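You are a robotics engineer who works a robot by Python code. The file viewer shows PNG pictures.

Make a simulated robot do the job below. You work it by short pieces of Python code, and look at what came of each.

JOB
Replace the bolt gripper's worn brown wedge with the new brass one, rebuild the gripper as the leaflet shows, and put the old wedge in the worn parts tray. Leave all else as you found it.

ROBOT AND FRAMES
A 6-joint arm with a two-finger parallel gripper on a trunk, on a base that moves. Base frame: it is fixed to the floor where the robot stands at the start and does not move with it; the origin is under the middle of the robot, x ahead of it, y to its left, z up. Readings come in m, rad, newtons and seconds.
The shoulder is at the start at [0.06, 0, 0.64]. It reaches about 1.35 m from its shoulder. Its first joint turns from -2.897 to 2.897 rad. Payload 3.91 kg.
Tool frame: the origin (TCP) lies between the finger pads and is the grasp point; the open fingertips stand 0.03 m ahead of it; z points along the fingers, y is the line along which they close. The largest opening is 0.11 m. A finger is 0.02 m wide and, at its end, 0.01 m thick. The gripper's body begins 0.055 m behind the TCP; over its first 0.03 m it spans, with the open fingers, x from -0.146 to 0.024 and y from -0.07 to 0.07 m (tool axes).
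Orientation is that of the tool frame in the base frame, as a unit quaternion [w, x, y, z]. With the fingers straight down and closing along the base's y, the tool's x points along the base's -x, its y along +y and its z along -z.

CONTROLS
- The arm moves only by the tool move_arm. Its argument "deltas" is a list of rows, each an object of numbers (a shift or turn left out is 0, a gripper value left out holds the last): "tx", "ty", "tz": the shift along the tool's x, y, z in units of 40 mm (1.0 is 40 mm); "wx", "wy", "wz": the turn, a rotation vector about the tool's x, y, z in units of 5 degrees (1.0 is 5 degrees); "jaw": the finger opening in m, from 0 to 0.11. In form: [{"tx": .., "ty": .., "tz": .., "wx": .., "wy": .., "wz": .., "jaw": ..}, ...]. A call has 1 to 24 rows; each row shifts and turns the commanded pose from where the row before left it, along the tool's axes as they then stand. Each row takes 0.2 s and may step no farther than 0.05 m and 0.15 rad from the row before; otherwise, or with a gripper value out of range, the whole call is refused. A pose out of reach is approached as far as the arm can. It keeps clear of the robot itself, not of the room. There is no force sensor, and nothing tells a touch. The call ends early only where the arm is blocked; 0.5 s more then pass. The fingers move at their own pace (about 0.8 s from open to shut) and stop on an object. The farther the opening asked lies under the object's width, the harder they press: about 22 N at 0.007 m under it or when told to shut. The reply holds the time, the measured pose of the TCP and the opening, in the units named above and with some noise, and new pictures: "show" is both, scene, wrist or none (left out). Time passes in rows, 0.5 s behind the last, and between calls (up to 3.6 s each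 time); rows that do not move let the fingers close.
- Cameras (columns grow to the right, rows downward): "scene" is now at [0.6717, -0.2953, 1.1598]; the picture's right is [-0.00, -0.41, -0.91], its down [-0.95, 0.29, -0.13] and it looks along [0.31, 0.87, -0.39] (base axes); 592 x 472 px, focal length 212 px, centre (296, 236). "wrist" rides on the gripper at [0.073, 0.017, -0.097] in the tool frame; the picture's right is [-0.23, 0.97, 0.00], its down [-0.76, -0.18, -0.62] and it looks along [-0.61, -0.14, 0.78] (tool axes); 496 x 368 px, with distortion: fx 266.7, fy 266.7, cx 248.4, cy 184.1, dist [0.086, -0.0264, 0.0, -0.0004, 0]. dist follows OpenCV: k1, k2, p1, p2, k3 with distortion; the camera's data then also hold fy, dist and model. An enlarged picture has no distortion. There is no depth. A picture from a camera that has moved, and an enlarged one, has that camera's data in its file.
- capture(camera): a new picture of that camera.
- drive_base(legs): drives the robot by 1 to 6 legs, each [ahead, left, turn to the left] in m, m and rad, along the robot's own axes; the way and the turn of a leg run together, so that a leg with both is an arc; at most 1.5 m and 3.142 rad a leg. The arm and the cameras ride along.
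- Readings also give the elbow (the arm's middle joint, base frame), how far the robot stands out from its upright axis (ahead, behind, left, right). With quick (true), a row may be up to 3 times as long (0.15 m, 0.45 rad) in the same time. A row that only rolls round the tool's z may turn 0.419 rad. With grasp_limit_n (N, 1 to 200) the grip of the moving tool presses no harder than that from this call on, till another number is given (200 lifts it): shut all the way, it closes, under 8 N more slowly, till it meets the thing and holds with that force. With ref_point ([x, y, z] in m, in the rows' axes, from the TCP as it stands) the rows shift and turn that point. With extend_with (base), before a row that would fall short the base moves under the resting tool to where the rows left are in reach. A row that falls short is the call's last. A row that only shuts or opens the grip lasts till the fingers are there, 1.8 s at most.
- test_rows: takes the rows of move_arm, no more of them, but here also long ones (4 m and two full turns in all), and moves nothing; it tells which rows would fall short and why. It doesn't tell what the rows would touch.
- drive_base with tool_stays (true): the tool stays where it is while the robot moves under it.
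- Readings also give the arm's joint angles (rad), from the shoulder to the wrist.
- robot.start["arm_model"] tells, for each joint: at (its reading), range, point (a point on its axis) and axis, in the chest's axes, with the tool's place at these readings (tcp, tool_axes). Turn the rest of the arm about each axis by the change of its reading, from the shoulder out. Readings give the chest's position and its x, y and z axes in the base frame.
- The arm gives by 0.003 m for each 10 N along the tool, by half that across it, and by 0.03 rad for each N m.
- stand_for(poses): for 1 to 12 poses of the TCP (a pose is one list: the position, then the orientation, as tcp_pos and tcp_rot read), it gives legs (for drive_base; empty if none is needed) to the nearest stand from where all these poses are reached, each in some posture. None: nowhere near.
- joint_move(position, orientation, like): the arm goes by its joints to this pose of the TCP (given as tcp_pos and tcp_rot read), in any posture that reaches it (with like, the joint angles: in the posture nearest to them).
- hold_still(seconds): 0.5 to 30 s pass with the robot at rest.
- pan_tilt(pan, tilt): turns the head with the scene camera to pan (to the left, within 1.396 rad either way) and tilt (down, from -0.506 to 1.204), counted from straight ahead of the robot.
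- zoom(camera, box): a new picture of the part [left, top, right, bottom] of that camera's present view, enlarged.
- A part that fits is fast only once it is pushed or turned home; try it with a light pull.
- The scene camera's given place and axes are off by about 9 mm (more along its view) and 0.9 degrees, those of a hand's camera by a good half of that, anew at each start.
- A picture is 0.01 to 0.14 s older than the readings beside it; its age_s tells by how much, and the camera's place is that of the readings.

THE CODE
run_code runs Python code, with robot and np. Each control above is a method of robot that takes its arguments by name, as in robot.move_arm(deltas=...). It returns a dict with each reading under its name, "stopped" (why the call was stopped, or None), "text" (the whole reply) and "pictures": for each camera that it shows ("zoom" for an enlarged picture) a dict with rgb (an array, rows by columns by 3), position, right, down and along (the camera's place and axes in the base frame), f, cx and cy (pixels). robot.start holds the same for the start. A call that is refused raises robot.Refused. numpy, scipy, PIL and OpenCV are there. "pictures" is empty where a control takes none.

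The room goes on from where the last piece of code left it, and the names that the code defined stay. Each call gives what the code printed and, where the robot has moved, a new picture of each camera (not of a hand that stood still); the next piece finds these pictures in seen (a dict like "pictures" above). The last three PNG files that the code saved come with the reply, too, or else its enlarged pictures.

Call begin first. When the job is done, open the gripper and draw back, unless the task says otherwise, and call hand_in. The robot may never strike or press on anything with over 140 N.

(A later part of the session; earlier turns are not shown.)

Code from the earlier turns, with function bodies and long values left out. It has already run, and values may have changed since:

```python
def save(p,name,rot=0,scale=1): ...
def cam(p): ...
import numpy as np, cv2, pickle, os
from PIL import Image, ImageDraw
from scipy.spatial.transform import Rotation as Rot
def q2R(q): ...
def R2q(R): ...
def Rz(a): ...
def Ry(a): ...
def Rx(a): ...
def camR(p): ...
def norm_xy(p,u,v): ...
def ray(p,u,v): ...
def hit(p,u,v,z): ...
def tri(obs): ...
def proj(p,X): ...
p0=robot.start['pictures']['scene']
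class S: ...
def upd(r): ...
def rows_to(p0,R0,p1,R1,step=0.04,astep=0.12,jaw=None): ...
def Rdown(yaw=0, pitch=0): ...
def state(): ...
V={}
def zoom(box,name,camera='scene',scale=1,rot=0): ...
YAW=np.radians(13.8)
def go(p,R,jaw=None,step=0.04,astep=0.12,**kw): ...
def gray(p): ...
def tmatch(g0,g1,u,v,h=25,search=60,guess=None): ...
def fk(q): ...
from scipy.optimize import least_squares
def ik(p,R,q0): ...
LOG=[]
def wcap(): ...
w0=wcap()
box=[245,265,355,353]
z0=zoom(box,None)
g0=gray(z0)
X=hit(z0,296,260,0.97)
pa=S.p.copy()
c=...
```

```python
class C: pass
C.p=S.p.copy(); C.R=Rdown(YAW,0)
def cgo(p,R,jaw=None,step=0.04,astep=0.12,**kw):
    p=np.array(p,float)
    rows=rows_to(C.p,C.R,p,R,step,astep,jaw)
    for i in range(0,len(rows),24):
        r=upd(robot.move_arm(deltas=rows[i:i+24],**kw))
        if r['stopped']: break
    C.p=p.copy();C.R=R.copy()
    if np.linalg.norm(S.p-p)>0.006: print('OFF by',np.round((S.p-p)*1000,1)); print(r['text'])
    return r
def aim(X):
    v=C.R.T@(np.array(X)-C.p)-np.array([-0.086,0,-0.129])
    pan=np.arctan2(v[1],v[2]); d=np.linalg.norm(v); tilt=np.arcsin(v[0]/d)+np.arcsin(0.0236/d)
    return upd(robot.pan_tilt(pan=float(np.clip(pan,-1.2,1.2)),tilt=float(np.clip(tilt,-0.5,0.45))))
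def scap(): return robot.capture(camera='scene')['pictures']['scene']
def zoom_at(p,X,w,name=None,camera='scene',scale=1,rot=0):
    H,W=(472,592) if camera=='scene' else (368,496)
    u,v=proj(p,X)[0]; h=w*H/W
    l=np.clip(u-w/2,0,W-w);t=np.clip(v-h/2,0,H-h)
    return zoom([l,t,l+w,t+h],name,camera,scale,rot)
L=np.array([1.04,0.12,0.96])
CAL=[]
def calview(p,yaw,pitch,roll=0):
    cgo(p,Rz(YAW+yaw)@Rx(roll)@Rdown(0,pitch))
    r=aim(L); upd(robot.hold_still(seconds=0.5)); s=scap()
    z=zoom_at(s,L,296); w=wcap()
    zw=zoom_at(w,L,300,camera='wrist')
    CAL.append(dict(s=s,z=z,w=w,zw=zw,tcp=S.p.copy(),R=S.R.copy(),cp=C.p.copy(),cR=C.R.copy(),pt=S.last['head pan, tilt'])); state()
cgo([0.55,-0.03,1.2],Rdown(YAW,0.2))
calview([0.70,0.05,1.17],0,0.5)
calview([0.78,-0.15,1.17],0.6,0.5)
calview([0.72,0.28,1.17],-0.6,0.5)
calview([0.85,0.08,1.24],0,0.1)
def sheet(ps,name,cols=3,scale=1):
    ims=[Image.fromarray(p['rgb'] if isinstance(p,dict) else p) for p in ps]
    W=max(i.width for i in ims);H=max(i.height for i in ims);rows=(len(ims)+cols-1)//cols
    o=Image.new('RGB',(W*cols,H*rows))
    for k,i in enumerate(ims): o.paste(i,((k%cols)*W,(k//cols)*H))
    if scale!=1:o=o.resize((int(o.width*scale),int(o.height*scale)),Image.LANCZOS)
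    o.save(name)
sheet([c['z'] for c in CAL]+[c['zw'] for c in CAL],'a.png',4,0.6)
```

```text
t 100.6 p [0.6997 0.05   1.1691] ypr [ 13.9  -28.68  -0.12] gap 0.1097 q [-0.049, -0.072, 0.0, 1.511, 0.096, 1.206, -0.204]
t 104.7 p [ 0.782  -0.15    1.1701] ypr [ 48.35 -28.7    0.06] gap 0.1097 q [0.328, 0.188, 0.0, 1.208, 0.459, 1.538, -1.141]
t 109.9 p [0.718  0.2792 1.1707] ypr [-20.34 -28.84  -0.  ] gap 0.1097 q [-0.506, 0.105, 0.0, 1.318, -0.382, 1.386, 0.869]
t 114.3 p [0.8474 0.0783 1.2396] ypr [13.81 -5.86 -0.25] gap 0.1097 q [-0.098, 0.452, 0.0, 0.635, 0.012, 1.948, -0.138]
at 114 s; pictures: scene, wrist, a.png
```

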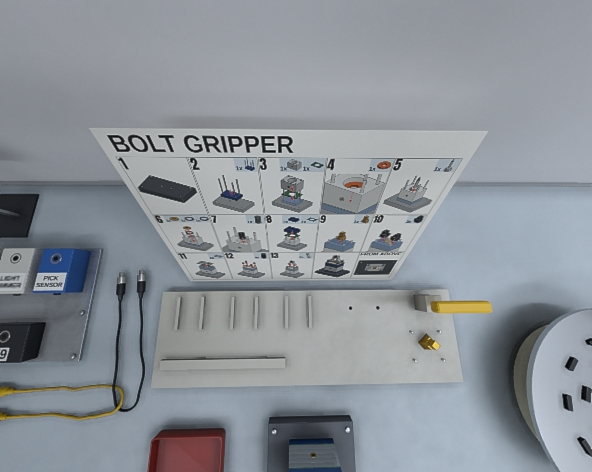

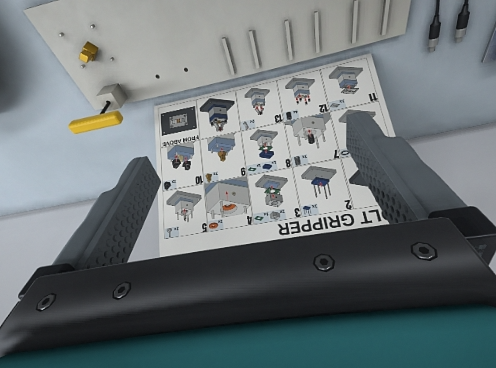

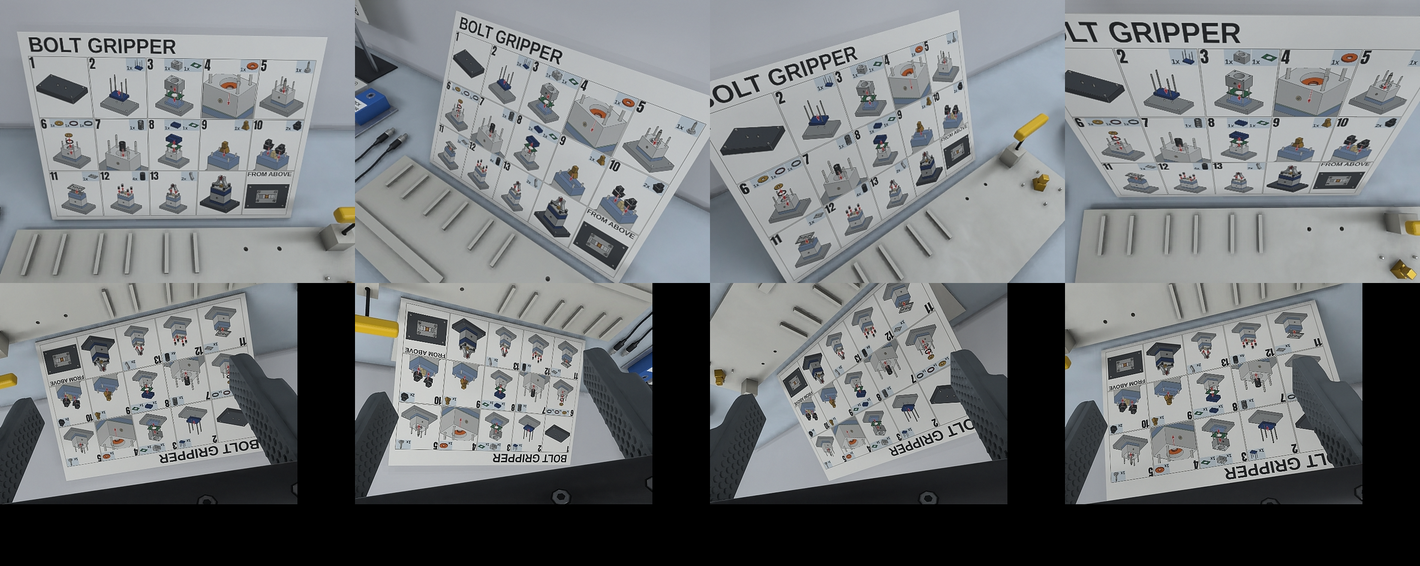

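```python
calview([0.84,0.08,1.18],1.5,0.0)
calview([0.86,0.10,1.18],2.5,-0.2)
calview([0.80,0.08,1.18],0.0,0.3,0.3)
calview([0.84,0.10,1.18],-1.5,0.0)
calview([0.86,0.08,1.18],-2.5,-0.2)
calview([0.82,0.06,1.15],-0.3,0.4,0.0)
calview([0.70,0.03,1.15],0.0,0.8,0.0)
calview([0.70,0.03,1.15],0.0,0.5,-0.3)
sheet([c['z'] for c in CAL[4:]],'a.png',4,0.6)
```

```text
t 119.3 p [0.8397 0.0811 1.1795] ypr [ 9.998e+01  1.000e-02 -1.600e-01] gap 0.1097 q [-0.103, 0.401, 0.0, 0.838, -0.002, 1.895, -1.642]
t 123.3 p [0.8596 0.1002 1.181 ] ypr [ 1.5703e+02  1.1680e+01 -1.5000e-01] gap 0.1097 q [-0.152, 0.368, 0.0, 0.895, -0.106, 1.696, -2.611]
t 130.2 p [0.7999 0.0793 1.1806] ypr [  8.92 -16.45  17.73] gap 0.1097 q [-0.012, 0.202, 0.0, 1.157, 0.349, 1.541, -0.157]
t 135.4 p [0.8399 0.0993 1.1809] ypr [-7.218e+01 -5.000e-02  3.200e-01] gap 0.1097 q [-0.127, 0.407, 0.0, 0.829, -0.002, 1.897, 1.386]
t 139.6 p [0.8599 0.0792 1.1795] ypr [-129.15   11.51    0.39] gap 0.1097 q [-0.063, 0.375, 0.0, 0.885, 0.145, 1.733, 2.351]
t 145.8 p [0.82   0.0604 1.1523] ypr [ -3.12 -23.1   -0.18] gap 0.1097 q [-0.096, 0.166, 0.0, 1.258, -0.063, 1.316, 0.155]
t 149.0 p [0.7002 0.0291 1.1495] ypr [ 14.16 -46.12  -0.41] gap 0.1097 q [0.01, -0.168, 0.0, 1.71, 0.243, 0.82, -0.347]
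t 152.1 p [0.7017 0.0288 1.1501] ypr [ 22.99 -27.7  -19.48] gap 0.1097 q [-0.106, -0.096, 0.0, 1.59, -0.216, 1.101, -0.168]
at 152 s; pictures: scene, wrist, a.png
```

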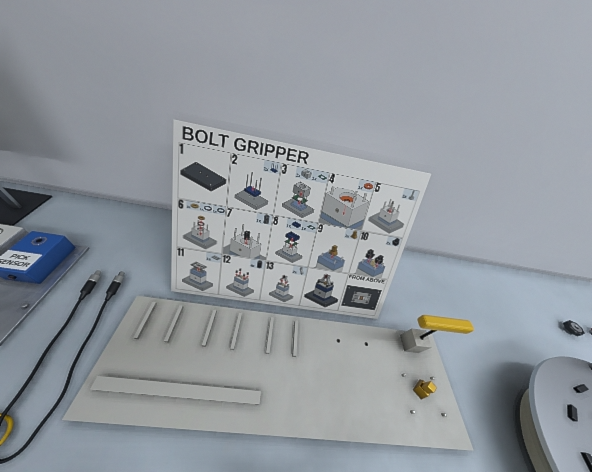

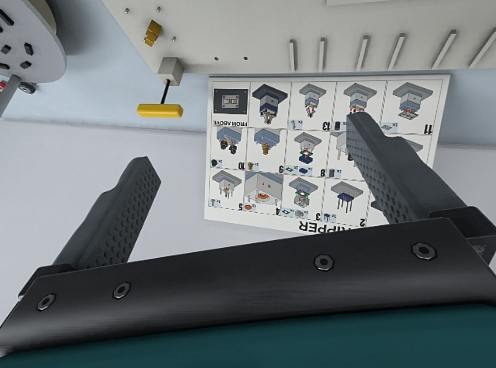

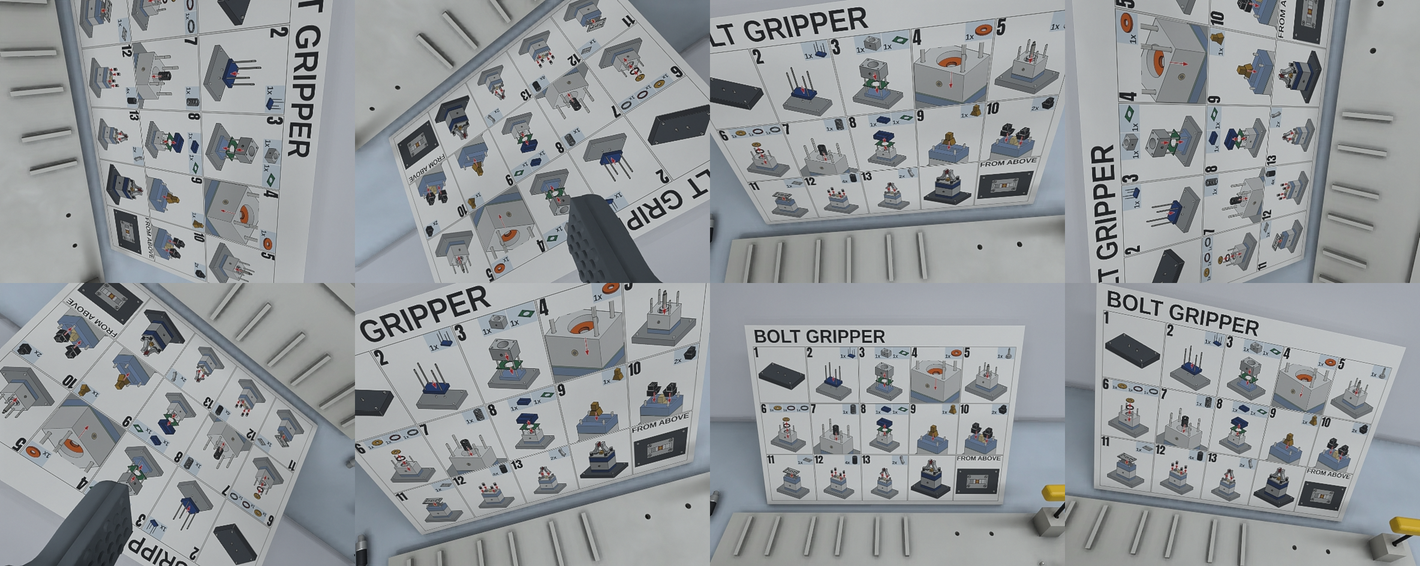

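```python
pickle.dump(CAL,open('cal.pkl','wb'))
bl=np.array([0.919,0.311,0.833]);br=np.array([1.0246,-0.096,0.831]);tl=np.array([1.065,0.337,1.096])
ex=(br-bl)/np.linalg.norm(br-bl); ey=-(tl-bl); ey-=ex*(ey@ex); ey/=np.linalg.norm(ey); O=bl-ey*0.31-ex*0.01
RES=0.0006; NW,NH=740,530
def rect(p,O=O,ex=ex,ey=ey,res=RES,NW=NW,NH=NH,color=False):
    uu,vv=np.meshgrid(np.arange(NW),np.arange(NH)); X=O+uu.reshape(-1,1)*res*ex+vv.reshape(-1,1)*res*ey
    m=proj(p,X).astype(np.float32).reshape(NH,NW,2)
    return cv2.remap(p['rgb'] if color else cv2.cvtColor(p['rgb'],cv2.COLOR_RGB2GRAY),m[...,0],m[...,1],cv2.INTER_CUBIC)
sift=cv2.SIFT_create()
ref=rect(CAL[0]['z']); kr,dr=sift.detectAndCompute(ref,None)
pts=cv2.goodFeaturesToTrack(ref,250,0.05,18)[:,0]
pts=np.round(pts[(pts[:,0]>40)&(pts[:,0]<NW-40)&(pts[:,1]>40)&(pts[:,1]<NH-40)])
def track(p):
    im=rect(p); k,d=sift.detectAndCompute(im,None)
    if d is None or len(k)<20: return {}
    ms=[a for a,b in cv2.BFMatcher().knnMatch(dr,d,k=2) if a.distance<0.7*b.distance]
    if len(ms)<15: return {}
    H,inl=cv2.findHomography(np.float32([kr[m.queryIdx].pt for m in ms]),np.float32([k[m.trainIdx].pt for m in ms]),cv2.RANSAC,2)
    if H is None or inl.sum()<15: return {}
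    w=cv2.warpPerspective(im,H,(NW,NH),flags=cv2.INTER_CUBIC|cv2.WARP_INVERSE_MAP)
    out={}
    for i,(u,v) in enumerate(pts):
        m,sc=tmatch(ref.astype(np.float32),w.astype(np.float32),u,v,14,4)
        if sc>0.88 and np.linalg.norm(m-[u,v])<2:
            a=cv2.perspectiveTransform(m.reshape(1,1,2),H)[0,0]
            out[i]=proj(p,O+a[0]*RES*ex+a[1]*RES*ey)[0]
    return out
for c in CAL:
    c['tz']=track(c['z']); c['tw']=track(c['zw']); print(len(c['tz']),len(c['tw']),end=' | ')
def corr(p,x):
    R=camR(p); R2=R@Rot.from_rotvec(x[3:6]).as_matrix(); q=dict(p); q['position']=np.array(p['position'])+R@x[:3]; q['right'],q['down'],q['along']=R2.T
    if len(x)>6: q['f']=p['f']*(1+x[6]); q['cx']=p['cx']+x[7]*p['f']; q['cy']=p['cy']+x[8]*p['f']
    return q
# planar target: homography from ref grid + plane; points are defined by rays of view 0 hitting the plane
def model(x,n):
    p=corr(CAL[0]['z'],x[3:3+n]); nrm=np.cross(ex,ey)+x[0]*ex+x[1]*ey; P0=L+x[2]*np.cross(ex,ey)
    uv=proj(CAL[0]['z'],O+pts[:,:1]*RES*ex+pts[:,1:]*RES*ey)
    d=np.c_[(uv[:,0]-p['cx'])/p['f'],(uv[:,1]-p['cy'])/p['f'],np.ones(len(uv))]@camR(p).T
    return p['position']+d*(((P0-p['position'])@nrm)/(d@nrm))[:,None]
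def res(x,n):
    X=model(x,n);r=[]
    for c in CAL[1:]:
        ids=list(c['tz']); r.append((proj(corr(c['z'],x[3:3+n]),X[ids])-np.array([c['tz'][i] for i in ids])).ravel())
    return np.concatenate(r)
for n in (6,9):
    s=least_squares(res,np.zeros(3+n),args=(n,),loss='soft_l1',x_scale=0.001)
    print('\n',n,np.round(s.x*1000,2),np.sqrt(np.mean(s.fun**2)))
    X=model(s.x,n)
    for c in CAL[1:]:
        ids=list(c['tz']); e=proj(corr(c['z'],s.x[3:3+n]),X[ids])-np.array([c['tz'][i] for i in ids]); print(np.round(e.mean(0),2),np.round(e.std(0),2),end=';')
    if n==6: x6=s.x.copy()
    else: x9=s.x.copy()
```

```text
231 198 | 223 206 | 218 200 | 212 191 | 186 97 | 201 56 | 209 178 | 180 60 | 195 21 | 204 173 | 222 198 | 221 173 | 
 6 [10.3  11.13 11.78  6.   -3.38  6.87 -5.04  5.59  0.02] 0.09372548244084193
[-0.04  0.03] [0.05 0.07];[0.   0.05] [0.05 0.07];[ 0.01 -0.04] [0.06 0.09];[-0.04 -0.03] [0.11 0.08];[0.02 0.01] [0.11 0.11];[-0.09 -0.01] [0.05 0.07];[0.03 0.09] [0.09 0.08];[-0.06 -0.02] [0.11 0.12];[-0.07  0.02] [0.08 0.09];[-0.06  0.05] [0.06 0.08];[-0.09  0.  ] [0.04 0.06];
 9 [ 1.057e+01  1.127e+01  1.180e+01  5.960e+00 -3.440e+00  6.900e+00
 -4.300e+00  4.230e+00  3.700e-01 -1.000e-02 -1.600e+00 -9.500e-01] 0.07875380443433831
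[-0.04  0.04] [0.05 0.06];[-0.03  0.04] [0.04 0.07];[ 0.04 -0.04] [0.07 0.09];[-0.04  0.01] [0.08 0.06];[ 0.01 -0.01] [0.05 0.07];[-0.04  0.  ] [0.05 0.07];[0.02 0.08] [0.09 0.06];[-0.04 -0.02] [0.07 0.08];[-0.02  0.03] [0.07 0.09];[-0.06  0.05] [0.06 0.08];[-0.09  0.01] [0.04 0.06];
at 152 s; pictures: none, as the robot has not moved
```

```python
def corr(p,x):
    R=camR(p); R2=R@Rot.from_rotvec(x[3:6]).as_matrix(); q=dict(p); q['position']=np.array(p['position'])+R@x[:3]; q['right'],q['down'],q['along']=R2.T
    q['cx']=p['cx']-0.5;q['cy']=p['cy']-0.5
    return q
s=least_squares(res,np.zeros(9),args=(6,),loss='soft_l1',x_scale=0.001); print(np.round(s.x*1000,2),np.sqrt(np.mean(s.fun**2)))
XH=s.x[3:].copy(); XL=model(s.x,6)
upd(robot.pan_tilt(pan=0,tilt=0.3)); upd(robot.hold_still(seconds=1))
HT=[];WC=[]
def T_of(p):
    T=np.eye(4);T[:3,:3]=camR(p);T[:3,3]=p['position'];return T
def mkT(p,R):
    T=np.eye(4);T[:3,:3]=R;T[:3,3]=p;return T
def sample():
    s=scap(); HT.append((T_of(s),mkT(S.p,S.R),mkT(C.p,C.R))); return s
rng=np.random.default_rng(1)
for p,yaw,pit in [([0.75,0.05,1.15],0,0.5),([0.82,0.06,1.12],0,0.3),([0.84,-0.05,1.12],0.5,0.3),([0.80,0.2,1.13],-0.5,0.3),([0.86,0.08,1.13],0,0.0)]:
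    cgo(p,Rdown(YAW+yaw,pit)); upd(robot.hold_still(seconds=0.5)); s=sample(); w=wcap(); zw=zoom_at(w,L,300,camera='wrist')
    WC.append(dict(s=s,zw=zw,tw=track(zw)))
    print(len(WC[-1]['tw']))
for i in range(50):
    cgo(np.array([0.70,0.0,1.13])+rng.uniform(-0.02,0.02,3),Rdown(YAW+1.6*np.sin(i/8.)),astep=0.14); upd(robot.hold_still(seconds=0.5)); sample()
A=np.array([np.linalg.inv(h)@t for h,t,c in HT])
print(A[:,:3,3].mean(0),A[:,:3,3].std(0))
Rm=Rot.from_matrix(A[:,:3,:3]).mean(); print(np.degrees((Rm.inv()*Rot.from_matrix(A[:,:3,:3])).as_rotvec()).std(0))
H2T=mkT(A[:,:3,3].mean(0),Rm.as_matrix()); print(np.linalg.inv(H2T))
for h,t,c in HT[::2]:
    T=h@H2T; print(np.round((T[:3,3]-c[:3,3])*1000,2),np.round(np.degrees(Rot.from_matrix(c[:3,:3].T@T[:3,:3]).as_rotvec()),3))
```

```text
[10.49 11.34 11.81  5.97 -3.46  6.9  -4.12  4.59  0.27] 0.07988039466227925
184
138
145
142
109
[0.0001222  0.06792267 0.04647494] [0.00061669 0.00062704 0.00051865]
[0.06820068 0.05655228 0.05704819]
[[-1.57618228e-05  9.55510874e-01  2.94955877e-01 -7.86089086e-02]
 [-9.99999975e-01 -8.05429312e-05  2.07481284e-04  1.18031906e-04]
 [ 2.22007234e-04 -2.94955866e-01  9.55510852e-01 -2.43731483e-02]
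 [ 0.00000000e+00  0.00000000e+00  0.00000000e+00  1.00000000e+00]]
[-1.12 -0.32 -1.38] [ 0.161 -0.204 -0.239]
[ 0.68 -1.57  0.13] [ 0.13  -0.305 -0.089]
[-1.42  0.05  0.32] [ 0.184 -0.447 -0.269]
[0.03 0.03 0.15] [ 0.103 -0.327 -0.161]
[-0.27  0.24 -0.95] [ 0.372 -0.111 -0.023]
[ 1.19 -0.01 -0.3 ] [ 0.172 -0.006 -0.167]
[ 0.62 -1.07 -0.28] [ 0.179  0.013 -0.246]
[ 0.31  0.15 -0.42] [ 0.526  0.037 -0.314]
[ 0.99 -1.19  1.07] [ 0.441  0.024 -0.087]
[ 1.43 -1.4   0.53] [0.38  0.009 0.033]
[ 0.5  -0.93  1.07] [ 0.243 -0.028 -0.159]
[-0.63  0.46  1.58] [ 0.184  0.034 -0.041]
[ 0.69  1.03 -0.08] [ 0.484  0.048 -0.366]
[-0.16 -0.61  0.79] [ 0.225 -0.339 -0.229]
[ 0.97 -1.41  0.16] [ 0.239 -0.207 -0.116]
[-0.04 -1.32  0.42] [ 0.134 -0.327 -0.21 ]
[ 0.26 -1.15  0.51] [ 0.109 -0.185 -0.123]
[-0.37 -0.   -0.58] [ 0.11  -0.32  -0.389]
[ 0.14 -0.85  0.88] [-0.136 -0.146 -0.084]
[ 1.15 -0.76 -0.37] [-0.084 -0.108 -0.243]
[ 1.56 -1.03 -0.06] [-0.509 -0.025 -0.15 ]
[ 0.88 -0.98 -0.68] [-0.387  0.017 -0.118]
[ 1.   -1.38 -0.57] [-0.331  0.029 -0.263]
[ 0.93 -1.34  0.18] [-0.216 -0.319 -0.264]
[ 1.42 -1.39 -0.89] [-0.069 -0.257  0.092]
[ 0.71 -1.56 -0.8 ] [ 0.064 -0.158 -0.004]
[ 1.63 -1.39 -0.2 ] [-0.176 -0.307 -0.299]
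[ 0.98 -1.55  0.91] [ 0.064 -0.549 -0.262]
at 236 s; pictures: scene, wrist, 398_zoom.png, 403_zoom.png, 408_zoom.png
```

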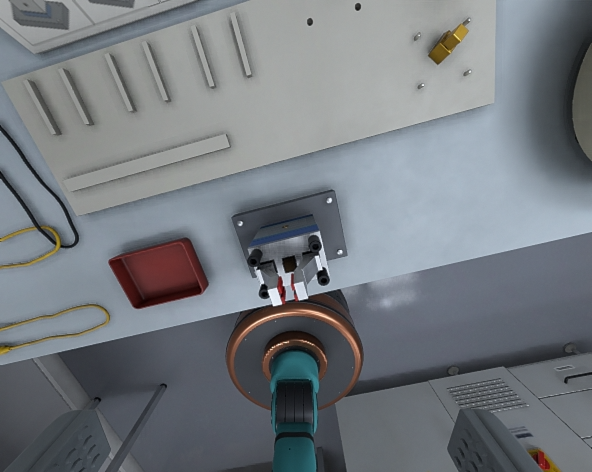

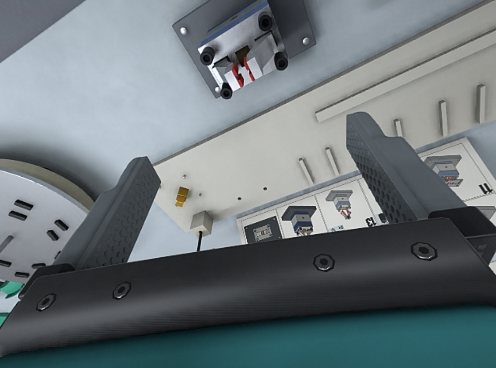

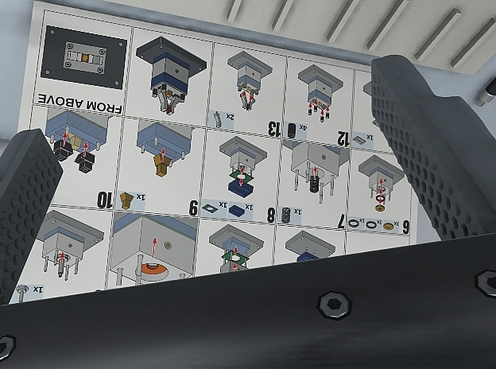

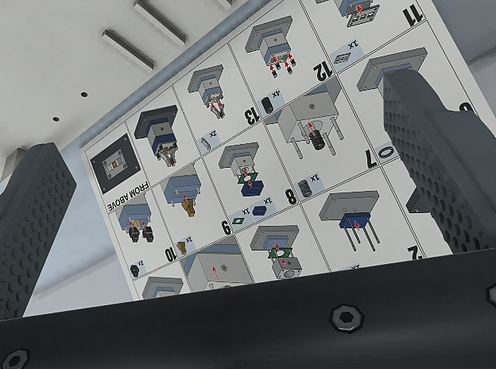

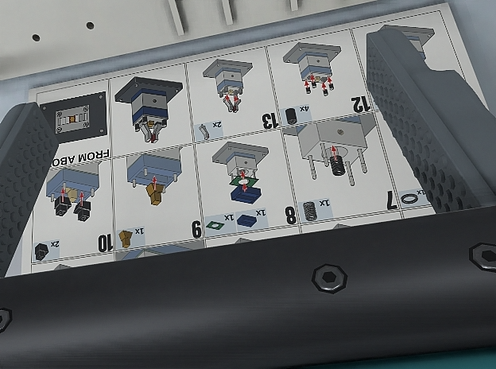

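```python
def withT(p,T):
    q=dict(p);q['position']=T[:3,3].copy();q['right'],q['down'],q['along']=T[:3,:3].T; q['cx']=p['cx']-0.5;q['cy']=p['cy']-0.5; return q
W0=np.linalg.inv(mkT(CAL[0]['tcp'],CAL[0]['R']))@T_of(CAL[0]['w'])
def resw(x):
    TW=W0@mkT(x[:3],Rot.from_rotvec(x[3:6]).as_matrix()); r=[]
    for c in WC:
        ids=list(c['tw']); q=withT(c['zw'],T_of(c['s'])@H2T@TW)
        if len(x)>6: q['f']*=1+x[6]; q['cx']+=x[7]*q['f']; q['cy']+=x[8]*q['f']
        r.append((proj(q,XL[ids])-np.array([c['tw'][i] for i in ids])).ravel())
    return np.concatenate(r)
for n in (9,6):
    s=least_squares(resw,np.zeros(n),loss='soft_l1',x_scale=0.001); print(np.round(s.x*1000,2),np.sqrt(np.mean(s.fun**2)))
TW=W0@mkT(s.x[:3],Rot.from_rotvec(s.x[3:6]).as_matrix()); print(TW)
print(cam(WC[0]['zw']))
TH=np.linalg.inv(H2T)@mkT(XH[:3],Rot.from_rotvec(XH[3:6]).as_matrix()); print(TH)
pickle.dump(dict(XH=XH,H2T=H2T,TW=TW,TH=TH),open('calib.pkl','wb'))
```

```text
[ 1.45 -2.82 -7.08  0.64 -0.94 -3.98  3.17 -1.63  1.36] 0.12544862443853785
[ 1.68 -3.01 -5.61  1.56  0.11 -3.93] 0.13267619563395985
[[-0.22547706 -0.76279305 -0.60605846  0.07817732]
 [ 0.97424454 -0.17476928 -0.14248956  0.01948683]
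 [ 0.00276964 -0.62257727  0.78255343 -0.10200337]
 [ 0.          0.          0.          1.        ]]
{'position': [0.6363, 0.0383, 1.1997], 'right': [-0.0425, 0.9936, 0.1042], 'down': [0.3977, -0.0788, 0.9141], 'along': [0.9166, 0.0802, -0.3918], 'f': 451.0, 'cx': 211.9, 'cy': 244.6, 'age_s': 0.021, 'rgb': (369, 496, 3)}
[[-1.11666533e-03  9.54286384e-01  2.98891703e-01 -7.98795561e-02]
 [-9.99990399e-01  2.00928389e-04 -4.37749802e-03 -5.85127308e-03]
 [-4.23744259e-03 -2.98893721e-01  9.54276997e-01 -1.67532377e-02]
 [ 0.00000000e+00  0.00000000e+00  0.00000000e+00  1.00000000e+00]]
at 236 s; pictures: none, as the robot has not moved
```

```python
sc=corr(seen['scene'],XH); s2=corr(V['s2'],XH)
for n,a,b in [('screw bl',(240,223),(256,291)),('screw br',(328,201),(339,291)),('screw fr',(339,252),(347,350)),('nut bl',(254,261),(270,287)),('nut br',(315,246),(328,286)),('nut fr',(325,281),(331,323)),('finger',(278,297),(288,295)),('mat fr',(494,103),(464,253)),('mat fl',(79,214),(128,254))]:
    print(n,*tri([(sc,*a),(s2,*b)]))
```

```text
screw bl [0.72223912 0.06978215 0.8433562 ] [0.00031248783164089815, 0.0003124878316408342]
screw br [ 0.7522534  -0.05305576  0.84278266] [0.0002189150533058904, 0.00021891505330593692]
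screw fr [ 0.67616396 -0.07401028  0.84028399] [0.0014268870051874472, 0.0014268870051873791]
nut bl [0.70956626 0.03230008 0.94733874] [3.890334986610484e-05, 3.890334986617478e-05]
nut br [ 0.72465896 -0.02591031  0.94819818] [0.00019555551920395097, 0.00019555551920396553]
nut fr [ 0.68963735 -0.0351692   0.95096297] [0.0007089862049255428, 0.0007089862049255584]
finger [0.69718565 0.00757148 0.98938968] [0.0009937895700158513, 0.0009937895700158897]
mat fr [ 0.87170139 -0.25644818  0.83290047] [0.0014435054572968919, 0.0014435054572967277]
mat fl [0.73346108 0.30920357 0.82685966] [0.000366261504166909, 0.000366261504166823]
at 236 s; pictures: none, as the robot has not moved
```

```python
open('lib3.py','w').write('''
BO=np.array([0.700,-0.002,0.825]); BYAW=np.radians(13.75); BR=Rz(BYAW)
def toB(p): return (np.array(p)-BO)@BR*1000
def fromB(p): return BO+BR@np.array(p,float)/1000
def RB(yaw=0,pitch=0,roll=0): return Rz(np.radians(yaw))@Rx(np.radians(roll))@Rdown(0,np.radians(pitch))
def pose():
    s=scap(); T=T_of(s)@H2T; S.Tw=T; S.raw=s
    S.P=toB(T[:3,3]); S.RB=BR.T@T[:3,:3]; return S.P,S.RB
def camB(p,camera):
    M=TH if camera=='scene' else TW
    q=dict(p); q['position']=S.P+S.RB@M[:3,3]*1000; q['right'],q['down'],q['along']=(S.RB@M[:3,:3]).T
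    q['cx']=p['cx']-0.5;q['cy']=p['cy']-0.5; q['P']=S.P.copy(); q['RB']=S.RB.copy(); q['cam']=camera; q['gap']=S.gap
    return q
W_INT=dict(f=266.7,fy=266.7,cx=248.4,cy=184.1,dist=[0.086,-0.0264,0.0,-0.0004,0.0])
def look(X,w,camera='scene',fresh=True):
    # w: width of the view in mm at the point X (bench frame)
    if fresh: pose()
    base=camB(S.raw if camera=='scene' else W_INT,camera)
    d=(np.array(X)-base['position'])@base['along']
    wp=w/d*base['f']; wp=min(max(wp,40),480)
    return camB(zoom_at(base,np.array(X,float),wp,camera=camera),camera)
def ypr(R): return Rot.from_matrix(R@np.diag([-1.,1,-1])).as_euler('ZYX',degrees=True)
def st(tag=''):
    pose(); print(tag,'t',S.last['time_s'],'P',np.round(S.P,2),'ypr',np.round(ypr(S.RB),2),'gap',round(S.gap*1000,1),'q7',S.q[6])
def mv(P,R=None,jaw=None,step=40,astep=0.12,**kw):
    # command a pose in the bench frame (mm), with the learnt offset
    if R is None: R=C.RB
    if not isinstance(R,np.ndarray): R=RB(R)
    P=np.array(P,float); C.P=P.copy(); C.RB=R.copy()
    return cgo(fromB(P+C.off),BR@Rot.from_rotvec(C.roff).as_matrix()@R,None if jaw is None else jaw/1000,step/1000,astep,**kw)
def err():
    pose(); return C.P-S.P,Rot.from_matrix(C.RB@S.RB.T).as_rotvec()
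def settle(tol=0.3,atol=0.2,n=14,ztol=0.6,verbose=False,ref=0):
    for i in range(n):
        upd(robot.move_arm(deltas=[{}]))
        e,a=err(); e=e+np.cross(a,S.RB[:,2]*ref)
        if verbose: print(np.round(e,2),np.round(np.degrees(a),2))
        if np.linalg.norm(e[:2])<tol and abs(e[2])<ztol and np.degrees(np.linalg.norm(a))<atol: return True
        g=0.8 if i<2 else 0.5
        C.off=C.off+g*np.clip(e,-2,2); C.roff=C.roff+g*np.clip(a,-0.01,0.01)*(np.degrees(np.linalg.norm(a))>atol*0.6)
        mv(C.P,C.RB)
    e,a=err(); print('settle left',np.round(e,2),np.round(np.degrees(a),2)); return False
def grip(mm,**kw):
    r=upd(robot.move_arm(deltas=[dict(jaw=mm/1000)],**kw)); return r
def ortho(p,c,half,z=None,res=0.1,grid=5,ax=((0,-1,0),(-1,0,0)),gain=1.0,gamma=1.0):
    # picture laid on a plane through c; default: seen from above, x up, y to the left
    ex=np.array(ax[0],float);ey=np.array(ax[1],float);c=np.array(c,float)
    hx,hy=(half,half) if np.isscalar(half) else half
    NW=int(2*hx/res);NH=int(2*hy/res);O=c-hx*ex-hy*ey
    a=rect(p,O,ex,ey,res,NW,NH,True)
    a=np.clip(255*(a/255.*gain)**gamma,0,255).astype(np.uint8)
    im=Image.fromarray(a);d=ImageDraw.Draw(im,'RGBA')
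    if grid:
        for e,h,horiz in((ex,hx,1),(ey,hy,0)):
            k=int(np.argmax(abs(e)));s=np.sign(e[k])
            for g in np.arange(np.ceil((c[k]-h)/grid)*grid,c[k]+h,grid):
                u=(g-O[k])*s/res
                if horiz: d.line([u,0,u,NH],fill=(0,255,0,70)); d.text((u+2,0),'%g'%g,fill=(255,255,0,255))
                else: d.line([0,u,NW,u],fill=(0,255,0,70)); d.text((0,u),'%g'%g,fill=(255,255,0,255))
    return np.array(im)
def over(p,curves,scale=2,gamma=1.0,crop=None):
    a=np.clip(255*(p['rgb']/255.)**gamma,0,255).astype(np.uint8)
    im=Image.fromarray(a).resize((a.shape[1]*scale,a.shape[0]*scale),Image.LANCZOS);d=ImageDraw.Draw(im,'RGBA')
    for k,c in enumerate(curves):
        col=(0,255,0,200)
        if isinstance(c,tuple): c,col=c
        uv=(proj(p,np.array(c,float))+0.5)*scale-0.5
        if len(uv)==1: u,v=uv[0]; d.line([u-6,v,u+6,v],fill=col);d.line([u,v-6,u,v+6],fill=col)
        else: d.line([tuple(x) for x in uv],fill=col)
    return np.array(im)
def circ(c,r,n=40,a0=0):
    t=np.linspace(0,2*np.pi,n+1)+a0; return np.array(c,float)+np.c_[r*np.cos(t),r*np.sin(t),0*t]
def rectz(c,hx,hy,yaw=0):
    return np.array(c,float)+np.array([[hx,hy,0],[hx,-hy,0],[-hx,-hy,0],[-hx,hy,0],[hx,hy,0]])@Rz(np.radians(yaw)).T
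def U(u,v,scale=2): return ((u+0.5)/scale-0.5,(v+0.5)/scale-0.5)
''')
exec(open('lib3.py').read())
C.off=np.array([-0.6,0.8,0]);C.roff=np.zeros(3)
A0={}
for yaw in (0,90,175,-90):
    if yaw==-90: mv([0,0,240],90);mv([0,0,240],0)
    mv([0,0,240],yaw,astep=0.14); mv([0,0,222]); ok=settle(verbose=(yaw==0)); st()
    A0[yaw]=(look([0,0,120],130),look([0,0,120],130,'wrist'))
sheet([A0[y][0] for y in A0],'a.png',2); sheet([A0[y][1] for y in A0],'b.png',2)
```

```text
obot x, y, heading: [0.0012, 0.0001, 0.004]
stands out: [0.77, 0.305, 0.305, 0.305]
chest position: [0.0627, 0.0005, 0.6391]
chest axes: [[1.0, 0.0, -0.0033], [0.0, 1.0, 0.0], [0.0033, 0.0, 1.0]]
head pan, tilt: [0.0, 0.298]
OFF by [-2.  10.  -4.1]
time_s: 291.6
tcp_pos: [0.7001, -0.0017, 1.0484]
tcp_rot: [0.0, 0.722, 0.692, -0.003]
finger_gap: 0.1097
joint angles: [0.002, 0.07, 0.0, 1.534, -0.005, 1.536, 1.613]
elbow: [0.1482, -0.0016, 1.2276]
joints allow a turn about the tool's z of: [1.396, -4.538]
robot x, y, heading: [0.0012, 0.0001, 0.004]
stands out: [0.771, 0.305, 0.305, 0.305]
chest position: [0.0628, 0.0005, 0.6391]
chest axes: [[1.0, 0.0, -0.0034], [0.0, 1.0, 0.0], [0.0034, 0.0, 1.0]]
head pan, tilt: [0.0, 0.298]
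OFF by [-2.   9.6 -5.1]
time_s: 292.5
tcp_pos: [0.7002, -0.0017, 1.047]
tcp_rot: [0.005, 0.719, 0.695, 0.0]
finger_gap: 0.1097
joint angles: [0.0, 0.068, 0.0, 1.538, -0.005, 1.529, 1.606]
elbow: [0.1456, 0.0004, 1.2266]
joints allow a turn about the tool's z of: [1.396, -4.538]
robot x, y, heading: [0.0012, 0.0001, 0.004]
stands out: [0.77, 0.305, 0.305, 0.305]
chest position: [0.0627, 0.0005, 0.6391]
chest axes: [[1.0, 0.0, -0.0033], [0.0, 1.0, 0.0], [0.0033, 0.0, 1.0]]
head pan, tilt: [0.0, 0.298]
OFF by [-2.2  9.8 -5.1]
time_s: 293.4
tcp_pos: [0.7004, -0.002, 1.0467]
tcp_rot: [0.0, 0.717, 0.698, 0.001]
finger_gap: 0.1097
joint angles: [0.003, 0.068, 0.0, 1.539, 0.002, 1.527, 1.593]
elbow: [0.1456, 0.0004, 1.2266]
joints allow a turn about the tool's z of: [1.396, -4.538]
robot x, y, heading: [0.0012, 0.0001, 0.004]
stands out: [0.77, 0.305, 0.305, 0.305]
chest position: [0.0627, 0.0005, 0.6391]
chest axes: [[1.0, 0.0, -0.0034], [0.0, 1.0, 0.0], [0.0034, 0.0, 1.0]]
head pan, tilt: [0.0, 0.298]
OFF by [-3.7  9.  -5.4]
time_s: 294.2
tcp_pos: [0.699, -0.0029, 1.0463]
tcp_rot: [-0.002, 0.716, 0.698, -0.001]
finger_gap: 0.1097
joint angles: [0.005, 0.072, 0.0, 1.536, 0.003, 1.536, 1.592]
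elbow: [0.1463, 0.0012, 1.2283]
joints allow a turn about the tool's z of: [1.396, -4.538]
robot x, y, heading: [0.0012, 0.0001, 0.004]
stands out: [0.771, 0.305, 0.305, 0.305]
chest position: [0.0628, 0.0005, 0.6391]
chest axes: [[1.0, 0.0, -0.0034], [0.0, 1.0, 0.0], [0.0034, 0.0, 1.0]]
head pan, tilt: [0.0, 0.298]
OFF by [-3.8  9.6 -5.6]
time_s: 295.0
tcp_pos: [0.699, -0.0019, 1.0462]
tcp_rot: [-0.001, 0.713, 0.701, 0.001]
finger_gap: 0.1097
joint angles: [0.003, 0.072, 0.0, 1.536, 0.003, 1.531, 1.585]
elbow: [0.1463, 0.0012, 1.2283]
joints allow a turn about the tool's z of: [1.396, -4.538]
robot x, y, heading: [0.0012, 0.0001, 0.004]
stands out: [0.771, 0.305, 0.305, 0.305]
chest position: [0.0628, 0.0005, 0.6391]
chest axes: [[1.0, 0.0, -0.0034], [0.0, 1.0, 0.0], [0.0034, 0.0, 1.0]]
head pan, tilt: [0.0, 0.298]
OFF by [-2.1 11.3 -3.9]
time_s: 295.8
tcp_pos: [0.7002, -0.0003, 1.048]
tcp_rot: [0.0, 0.713, 0.701, 0.002]
finger_gap: 0.1097
joint angles: [0.003, 0.068, 0.0, 1.538, 0.003, 1.531, 1.585]
elbow: [0.1467, -0.0002, 1.226]
joints allow a turn about the tool's z of: [1.396, -4.538]
robot x, y, heading: [0.0012, 0.0001, 0.004]
stands out: [0.77, 0.305, 0.305, 0.305]
chest position: [0.0627, 0.0005, 0.6391]
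chest axes: [[1.0, 0.0, -0.0033], [0.0, 1.0, 0.0], [0.0033, 0.0, 1.0]]
head pan, tilt: [0.0, 0.298]
OFF by [-2.2 11.8 -3.9]
time_s: 296.6
tcp_pos: [0.7002, -0.0, 1.0478]
tcp_rot: [0.003, 0.71, 0.704, -0.002]
finger_gap: 0.1097
joint angles: [0.002, 0.07, 0.0, 1.536, -0.005, 1.531, 1.58]
elbow: [0.1467, -0.0002, 1.226]
joints allow a turn about the tool's z of: [1.396, -4.538]
robot x, y, heading: [0.0012, 0.0001, 0.004]
stands out: [0.77, 0.305, 0.305, 0.305]
chest position: [0.0628, 0.0005, 0.6391]
chest axes: [[1.0, 0.0, -0.0034], [0.0, 1.0, 0.0], [0.0034, 0.0, 1.0]]
head pan, tilt: [0.0, 0.298]
OFF by [-2.2 11.  -4.1]
time_s: 297.6
tcp_pos: [0.7002, -0.001, 1.0475]
tcp_rot: [-0.001, 0.707, 0.707, 0.001]
finger_gap: 0.1097
joint angles: [0.003, 0.068, 0.0, 1.539, 0.002, 1.532, 1.567]
elbow: [0.147, 0.0025, 1.2268]
joints allow a turn about the tool's z of: [1.396, -4.538]
robot x, y, heading: [0.0012, 0.0001, 0.004]
stands out: [0.769, 0.305, 0.305, 0.305]
chest position: [0.0627, 0.0005, 0.6391]
chest axes: [[1.0, 0.0, -0.0033], [0.0, 1.0, 0.0], [0.0033, 0.0, 1.0]]
head pan, tilt: [0.0, 0.298]
OFF by [-2.4  7.8 -4.8]
time_s: 298.7
tcp_pos: [0.7005, -0.0043, 1.0468]
tcp_rot: [-0.001, 0.708, 0.706, -0.001]
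finger_gap: 0.1097
joint angles: [0.005, 0.07, 0.0, 1.538, 0.0, 1.532, 1.567]
elbow: [0.1471, 0.0012, 1.2263]
joints allow a turn about the tool's z of: [1.396, -4.538]
robot x, y, heading: [0.0012, 0.0001, 0.004]
stands out: [0.77, 0.305, 0.305, 0.305]
chest position: [0.0628, 0.0005, 0.6391]
chest axes: [[1.0, 0.0, -0.0034], [0.0, 1.0, 0.0], [0.0034, 0.0, 1.0]]
head pan, tilt: [0.0, 0.298]
OFF by [-3.7 10.4 -5.5]
time_s: 299.5
tcp_pos: [0.6992, -0.0014, 1.0464]
tcp_rot: [0.0, 0.705, 0.709, -0.001]
finger_gap: 0.1097
joint angles: [0.003, 0.07, 0.0, 1.538, 0.0, 1.532, 1.562]
elbow: [0.1466, 0.0005, 1.2296]
joints allow a turn about the tool's z of: [1.396, -4.538]
robot x, y, heading: [0.0012, 0.0001, 0.004]
stands out: [0.77, 0.305, 0.305, 0.305]
chest position: [0.0628, 0.0005, 0.6391]
chest axes: [[1.0, 0.0, -0.0034], [0.0, 1.0, 0.0], [0.0034, 0.0, 1.0]]
head pan, tilt: [0.0, 0.298]
OFF by [-3.6  9.7 -6. ]
time_s: 300.3
tcp_pos: [0.6993, -0.0023, 1.0463]
tcp_rot: [0.0, 0.705, 0.709, -0.001]
finger_gap: 0.1097
joint angles: [0.003, 0.07, 0.0, 1.536, 0.0, 1.534, 1.56]
elbow: [0.1466, 0.0005, 1.2296]
joints allow a turn about the tool's z of: [1.396, -4.538]
robot x, y, heading: [0.0012, 0.0001, 0.004]
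stands out: [0.77, 0.305, 0.305, 0.305]
chest position: [0.0627, 0.0005, 0.6391]
chest axes: [[1.0, 0.0, -0.0034], [0.0, 1.0, 0.0], [0.0034, 0.0, 1.0]]
head pan, tilt: [0.0, 0.298]
OFF by [-2.4  9.8 -5.8]
time_s: 301.1
tcp_pos: [0.7006, -0.0024, 1.0465]
tcp_rot: [-0.001, 0.702, 0.713, -0.002]
finger_gap: 0.1097
joint angles: [0.003, 0.072, 0.0, 1.536, 0.0, 1.534, 1.552]
elbow: [0.1466, 0.0005, 1.2296]
joints allow a turn about the tool's z of: [1.396, -4.538]
robot x, y, heading: [0.0012, 0.0001, 0.004]
stands out: [0.771, 0.305, 0.305, 0.305]
chest position: [0.0628, 0.0005, 0.6391]
chest axes: [[1.0, 0.0, -0.0034], [0.0, 1.0, 0.0], [0.0034, 0.0, 1.0]]
head pan, tilt: [0.0, 0.298]
OFF by [-1.7  9.5 -6.1]
time_s: 302.0
tcp_pos: [0.7012, -0.0023, 1.0463]
tcp_rot: [-0.001, 0.699, 0.715, -0.001]
finger_gap: 0.1097
joint angles: [0.003, 0.072, 0.0, 1.534, 0.0, 1.536, 1.543]
elbow: [0.1466, 0.0005, 1.2296]
joints allow a turn about the tool's z of: [1.396, -4.538]
robot x, y, heading: [0.0012, 0.0001, 0.004]
stands out: [0.771, 0.305, 0.305, 0.305]
chest position: [0.0628, 0.0005, 0.6391]
chest axes: [[1.0, 0.0, -0.0034], [0.0, 1.0, 0.0], [0.0034, 0.0, 1.0]]
head pan, tilt: [0.0, 0.298]
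OFF by [-2.7  9.4 -5.6]
time_s: 302.7
tcp_pos: [0.7001, -0.0021, 1.0465]
tcp_rot: [-0.001, 0.698, 0.716, -0.002]
finger_gap: 0.1097
joint angles: [0.003, 0.072, 0.0, 1.534, 0.0, 1.536, 1.543]
elbow: [0.1466, 0.0005, 1.2296]
joints allow a turn about the tool's z of: [1.396, -4.538]
robot x, y, heading: [0.0012, 0.0001, 0.004]
stands out: [0.771, 0.305, 0.305, 0.305]
chest position: [0.0628, 0.0005, 0.6391]
chest axes: [[1.0, 0.0, -0.0034], [0.0, 1.0, 0.0], [0.0034, 0.0, 1.0]]
head pan, tilt: [0.0, 0.298]
OFF by [-2.8  9.6 -5.6]
time_s: 303.4
tcp_pos: [0.6999, -0.002, 1.0463]
tcp_rot: [0.001, 0.695, 0.719, 0.002]
finger_gap: 0.1097
joint angles: [0.003, 0.068, 0.0, 1.538, 0.0, 1.529, 1.534]
elbow: [0.1502, -0.0001, 1.2284]
joints allow a turn about the tool's z of: [1.396, -4.538]
robot x, y, heading: [0.0012, 0.0001, 0.004]
stands out: [0.77, 0.305, 0.305, 0.305]
chest position: [0.0627, 0.0005, 0.6391]
chest axes: [[1.0, 0.0, -0.0033], [0.0, 1.0, 0.0], [0.0033, 0.0, 1.0]]
head pan, tilt: [0.0, 0.298]
settle left [-0.02 -0.17 -0.23] [1.000e-02 1.800e-01 1.187e+01]
 t 303.4 P [2.0000e-02 1.7000e-01 2.2223e+02] ypr [-101.87    0.      0.18] gap 109.7 q7 1.534
at 303 s; pictures: scene, wrist, a.png, b.png
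```

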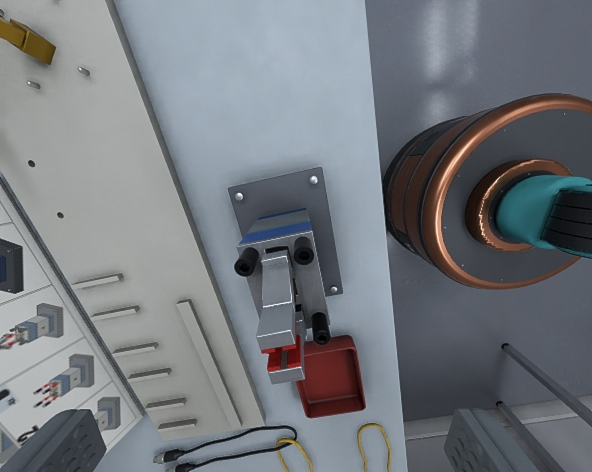

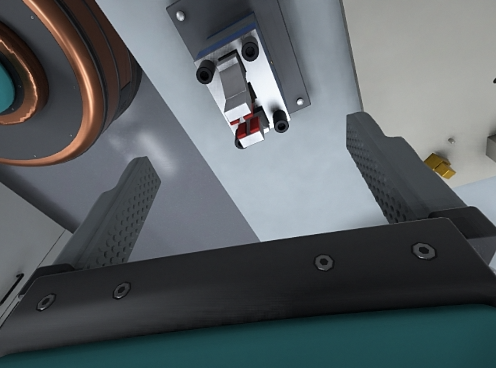

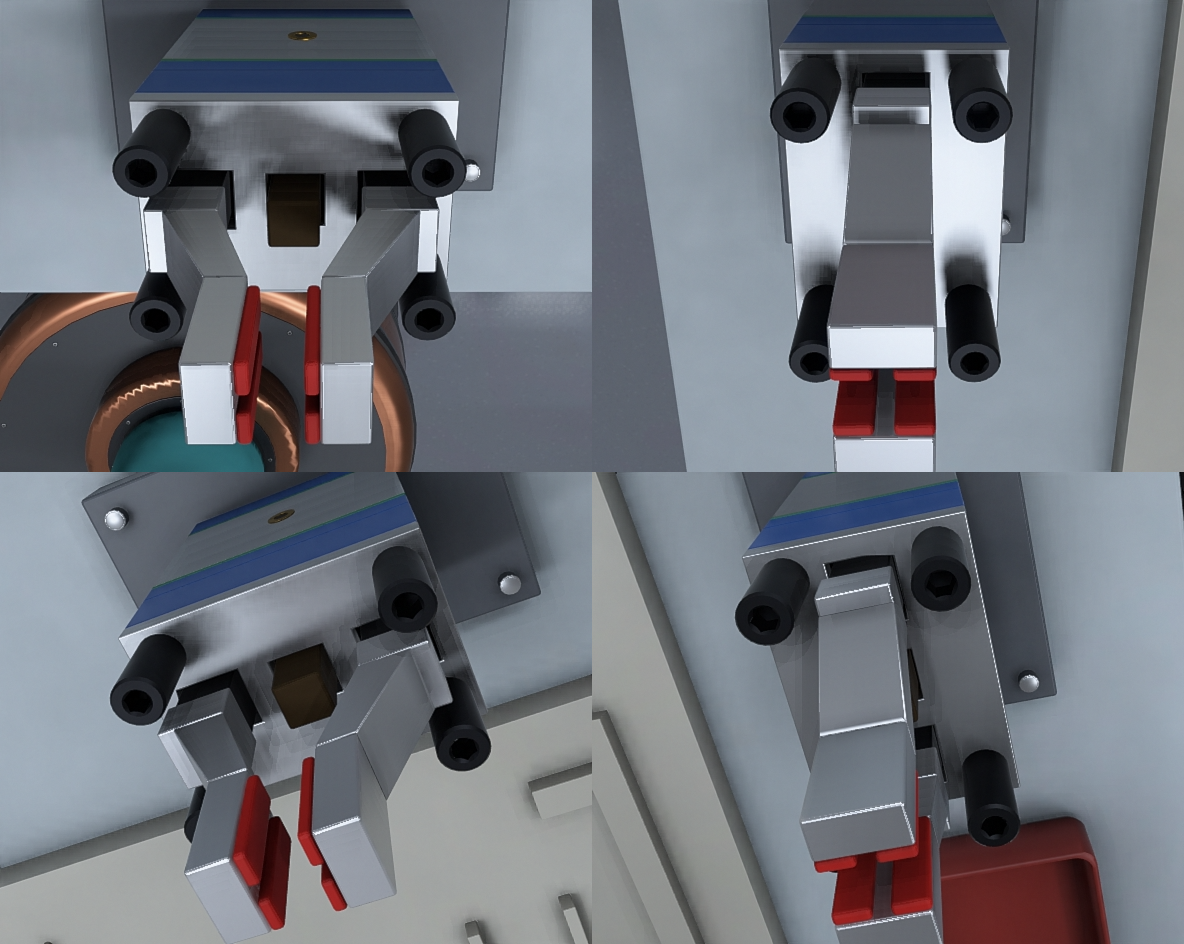

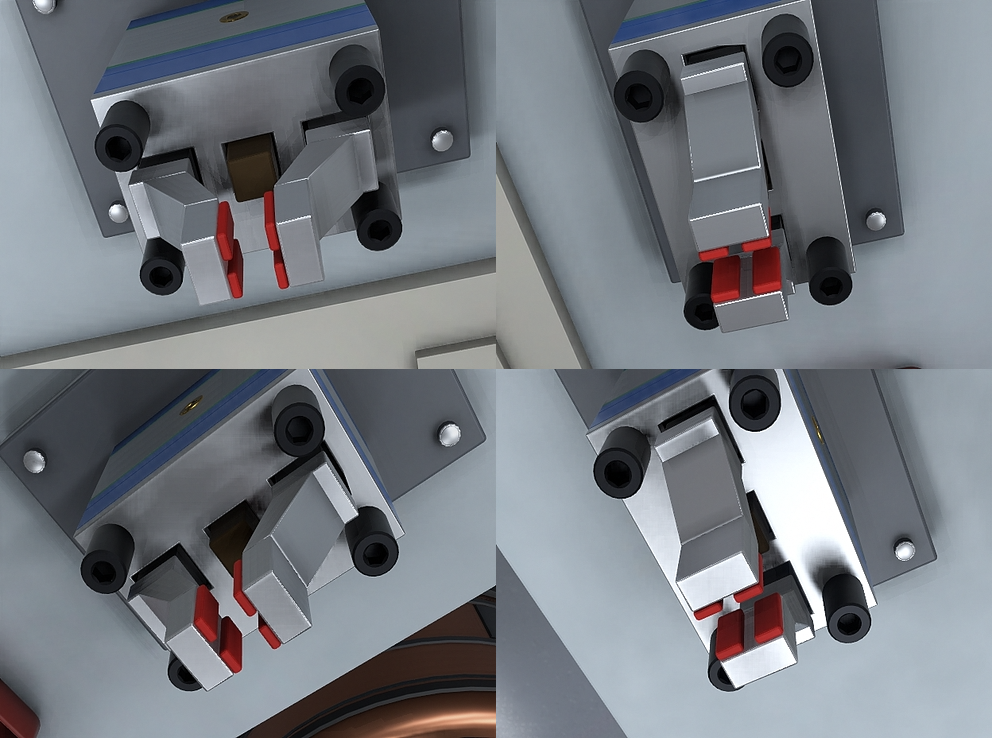

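```python
def resync():
    pose(); C.p=S.Tw[:3,3].copy(); C.R=S.Tw[:3,:3].copy(); C.off=np.zeros(3); C.roff=np.zeros(3); C.P=S.P.copy(); C.RB=S.RB.copy()
def cgo(p,R,jaw=None,step=0.04,astep=0.12,**kw):
    p=np.array(p,float)
    rows=rows_to(C.p,C.R,p,R,step,astep,jaw)
    for i in range(0,len(rows),24):
        r=upd(robot.move_arm(deltas=rows[i:i+24],**kw))
        if r['stopped']:
            print(r['text'][:400]); resync(); raise RuntimeError('stopped')
    C.p=p.copy();C.R=R.copy()
    da=np.degrees(np.linalg.norm(Rot.from_matrix(S.R@R.T).as_rotvec()))
    if np.linalg.norm(S.p-p)>0.008 or da>3: print('OFF by',np.round((S.p-p)*1000,1),round(da,1),r['text'][:200].split('time_s')[0])
    return r
resync(); mv([0,0,225],-90); print(settle(verbose=True)); st()
A0[-90]=(look([0,0,120],130),look([0,0,120],130,'wrist'))
mv([0,0,225],0); print(settle(verbose=True)); st()
p0_,p90,p175=A0[0][0],A0[90][0],A0[175][0]
for n,a,b in [('plate +x+y',(130,94),(1009-592,49)),('nut +x+y',(141,173),(982-592,116)),('nut -x+y',(156,317),(799-592,117)),('nut +x-y',(437,173),(974-592,361)),('fingerL top +x+y',(180,364),(935-592,327)),('fingerL top +x-y',(233,364),(935-592,367)),('fingerL top -x+y',(188,444),(830-592,327))]:
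    X,e=tri([(p0_,*a),(p90,*b)]);print(n,np.round(X,2),np.round(e,2))
```

```text
[-0.21  0.25  0.14] [-0.02  0.06 -0.12]
[-0.21 -0.47  0.35] [-0.02  0.07 -0.1 ]
[-0.24 -0.16 -0.36] [-0.02  0.07 -0.1 ]
True
 t 306.1 P [2.4000e-01 1.6000e-01 2.2536e+02] ypr [-8.99e+01  2.00e-02  7.00e-02] gap 109.7 q7 1.326
[0.48 0.34 0.15] [ 0.17 -0.16  0.03]
[0.5  0.38 0.16] [ 0.16 -0.15  0.07]
[-0.58  0.02 -0.47] [-0.22  0.12  0.09]
[-0.58  0.02 -0.47] [-0.21  0.11  0.09]
[-0.58  0.03 -0.47] [-0.21  0.11  0.08]
[ 0.23 -0.78 -0.15] [0.27 0.06 0.08]
[ 0.2  -0.47  0.15] [0.27 0.06 0.09]
[0.2  0.03 0.37] [-0.24 -0.    0.09]
[ 0.17  0.34 -0.44] [-0.24 -0.01  0.09]
[ 0.07 -0.39  0.03] [ 0.11 -0.11 -0.28]
[ 0.1  -0.31  0.03] [ 0.1  -0.1  -0.28]
[0.07 0.46 0.45] [ 0.09 -0.16  0.22]
[0.04 0.35 0.45] [ 0.09 -0.16  0.22]
[ 0.22 -0.39 -0.24] [ 0.08  0.28 -0.28]
settle left [ 0.25 -0.29 -0.33] [ 0.09  0.29 -0.28]
False
 t 320.2 P [ -0.25   0.29 225.33] ypr [ 0.28 -0.29 -0.09] gap 109.7 q7 -0.248
plate +x+y [ 26.91  38.68 104.35] [0.44 0.44]
nut +x+y [ 18.54  31.15 125.76] [0.05 0.05]
nut -x+y [-17.26  30.82 125.28] [0.23 0.23]
nut +x-y [ 18.8  -28.63 125.65] [0.14 0.14]
fingerL top +x+y [  8.42  15.2  165.04] [0.02 0.02]
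fingerL top +x-y [  8.39   7.56 164.75] [0.22 0.22]
fingerL top -x+y [ -6.76  15.01 165.01] [0.14 0.14]
at 320 s; pictures: scene, wrist, 775_zoom.png, 777_zoom.png
```

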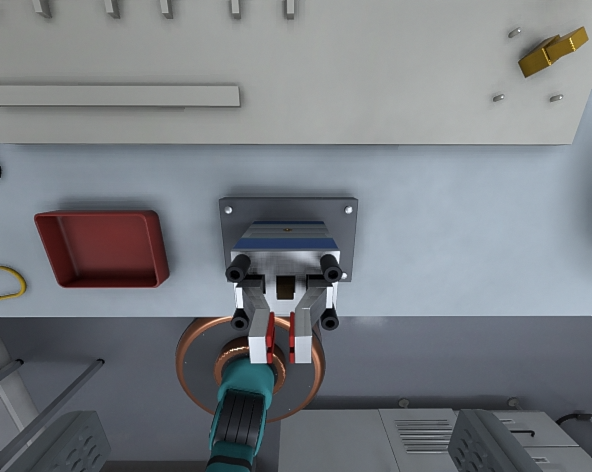

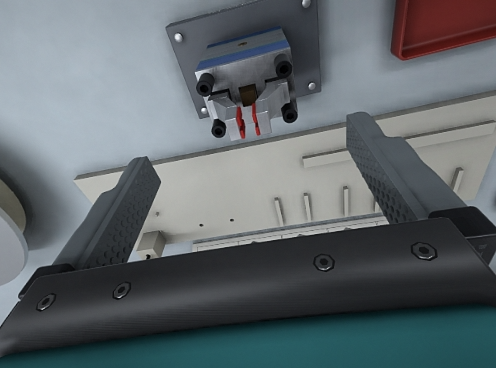

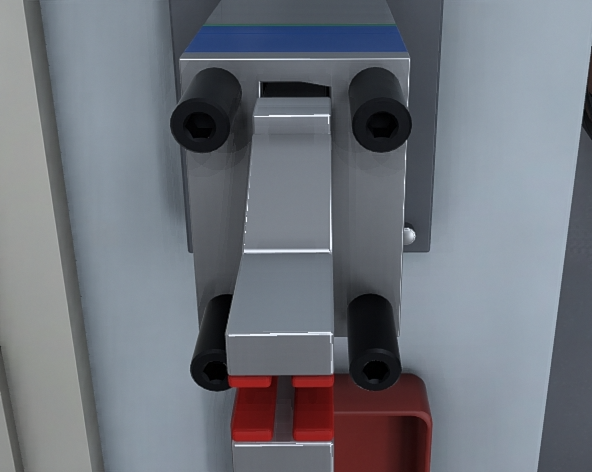

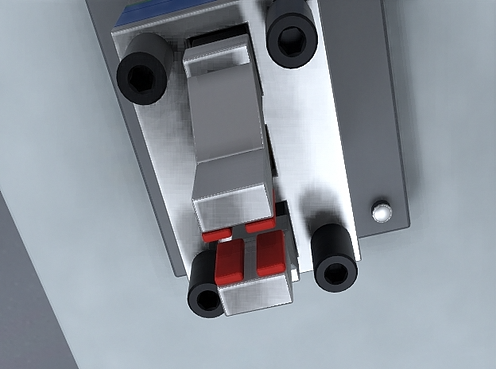

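```python
ims=[ortho(A0[y][k],[0.7,1.1,125.6],(45,35),res=0.125,gamma=0.6) for y,k in((0,0),(0,1),(90,0),(-90,0))]
sheet(ims,'a.png',2)
ims=[ortho(A0[y][k],[0.7,1.1,105.5],(45,35),res=0.125,gamma=0.8) for y,k in((0,0),(0,1),(90,0),(-90,0))]
sheet(ims,'b.png',2)
```

```text
at 320 s; pictures: a.png, b.png
```

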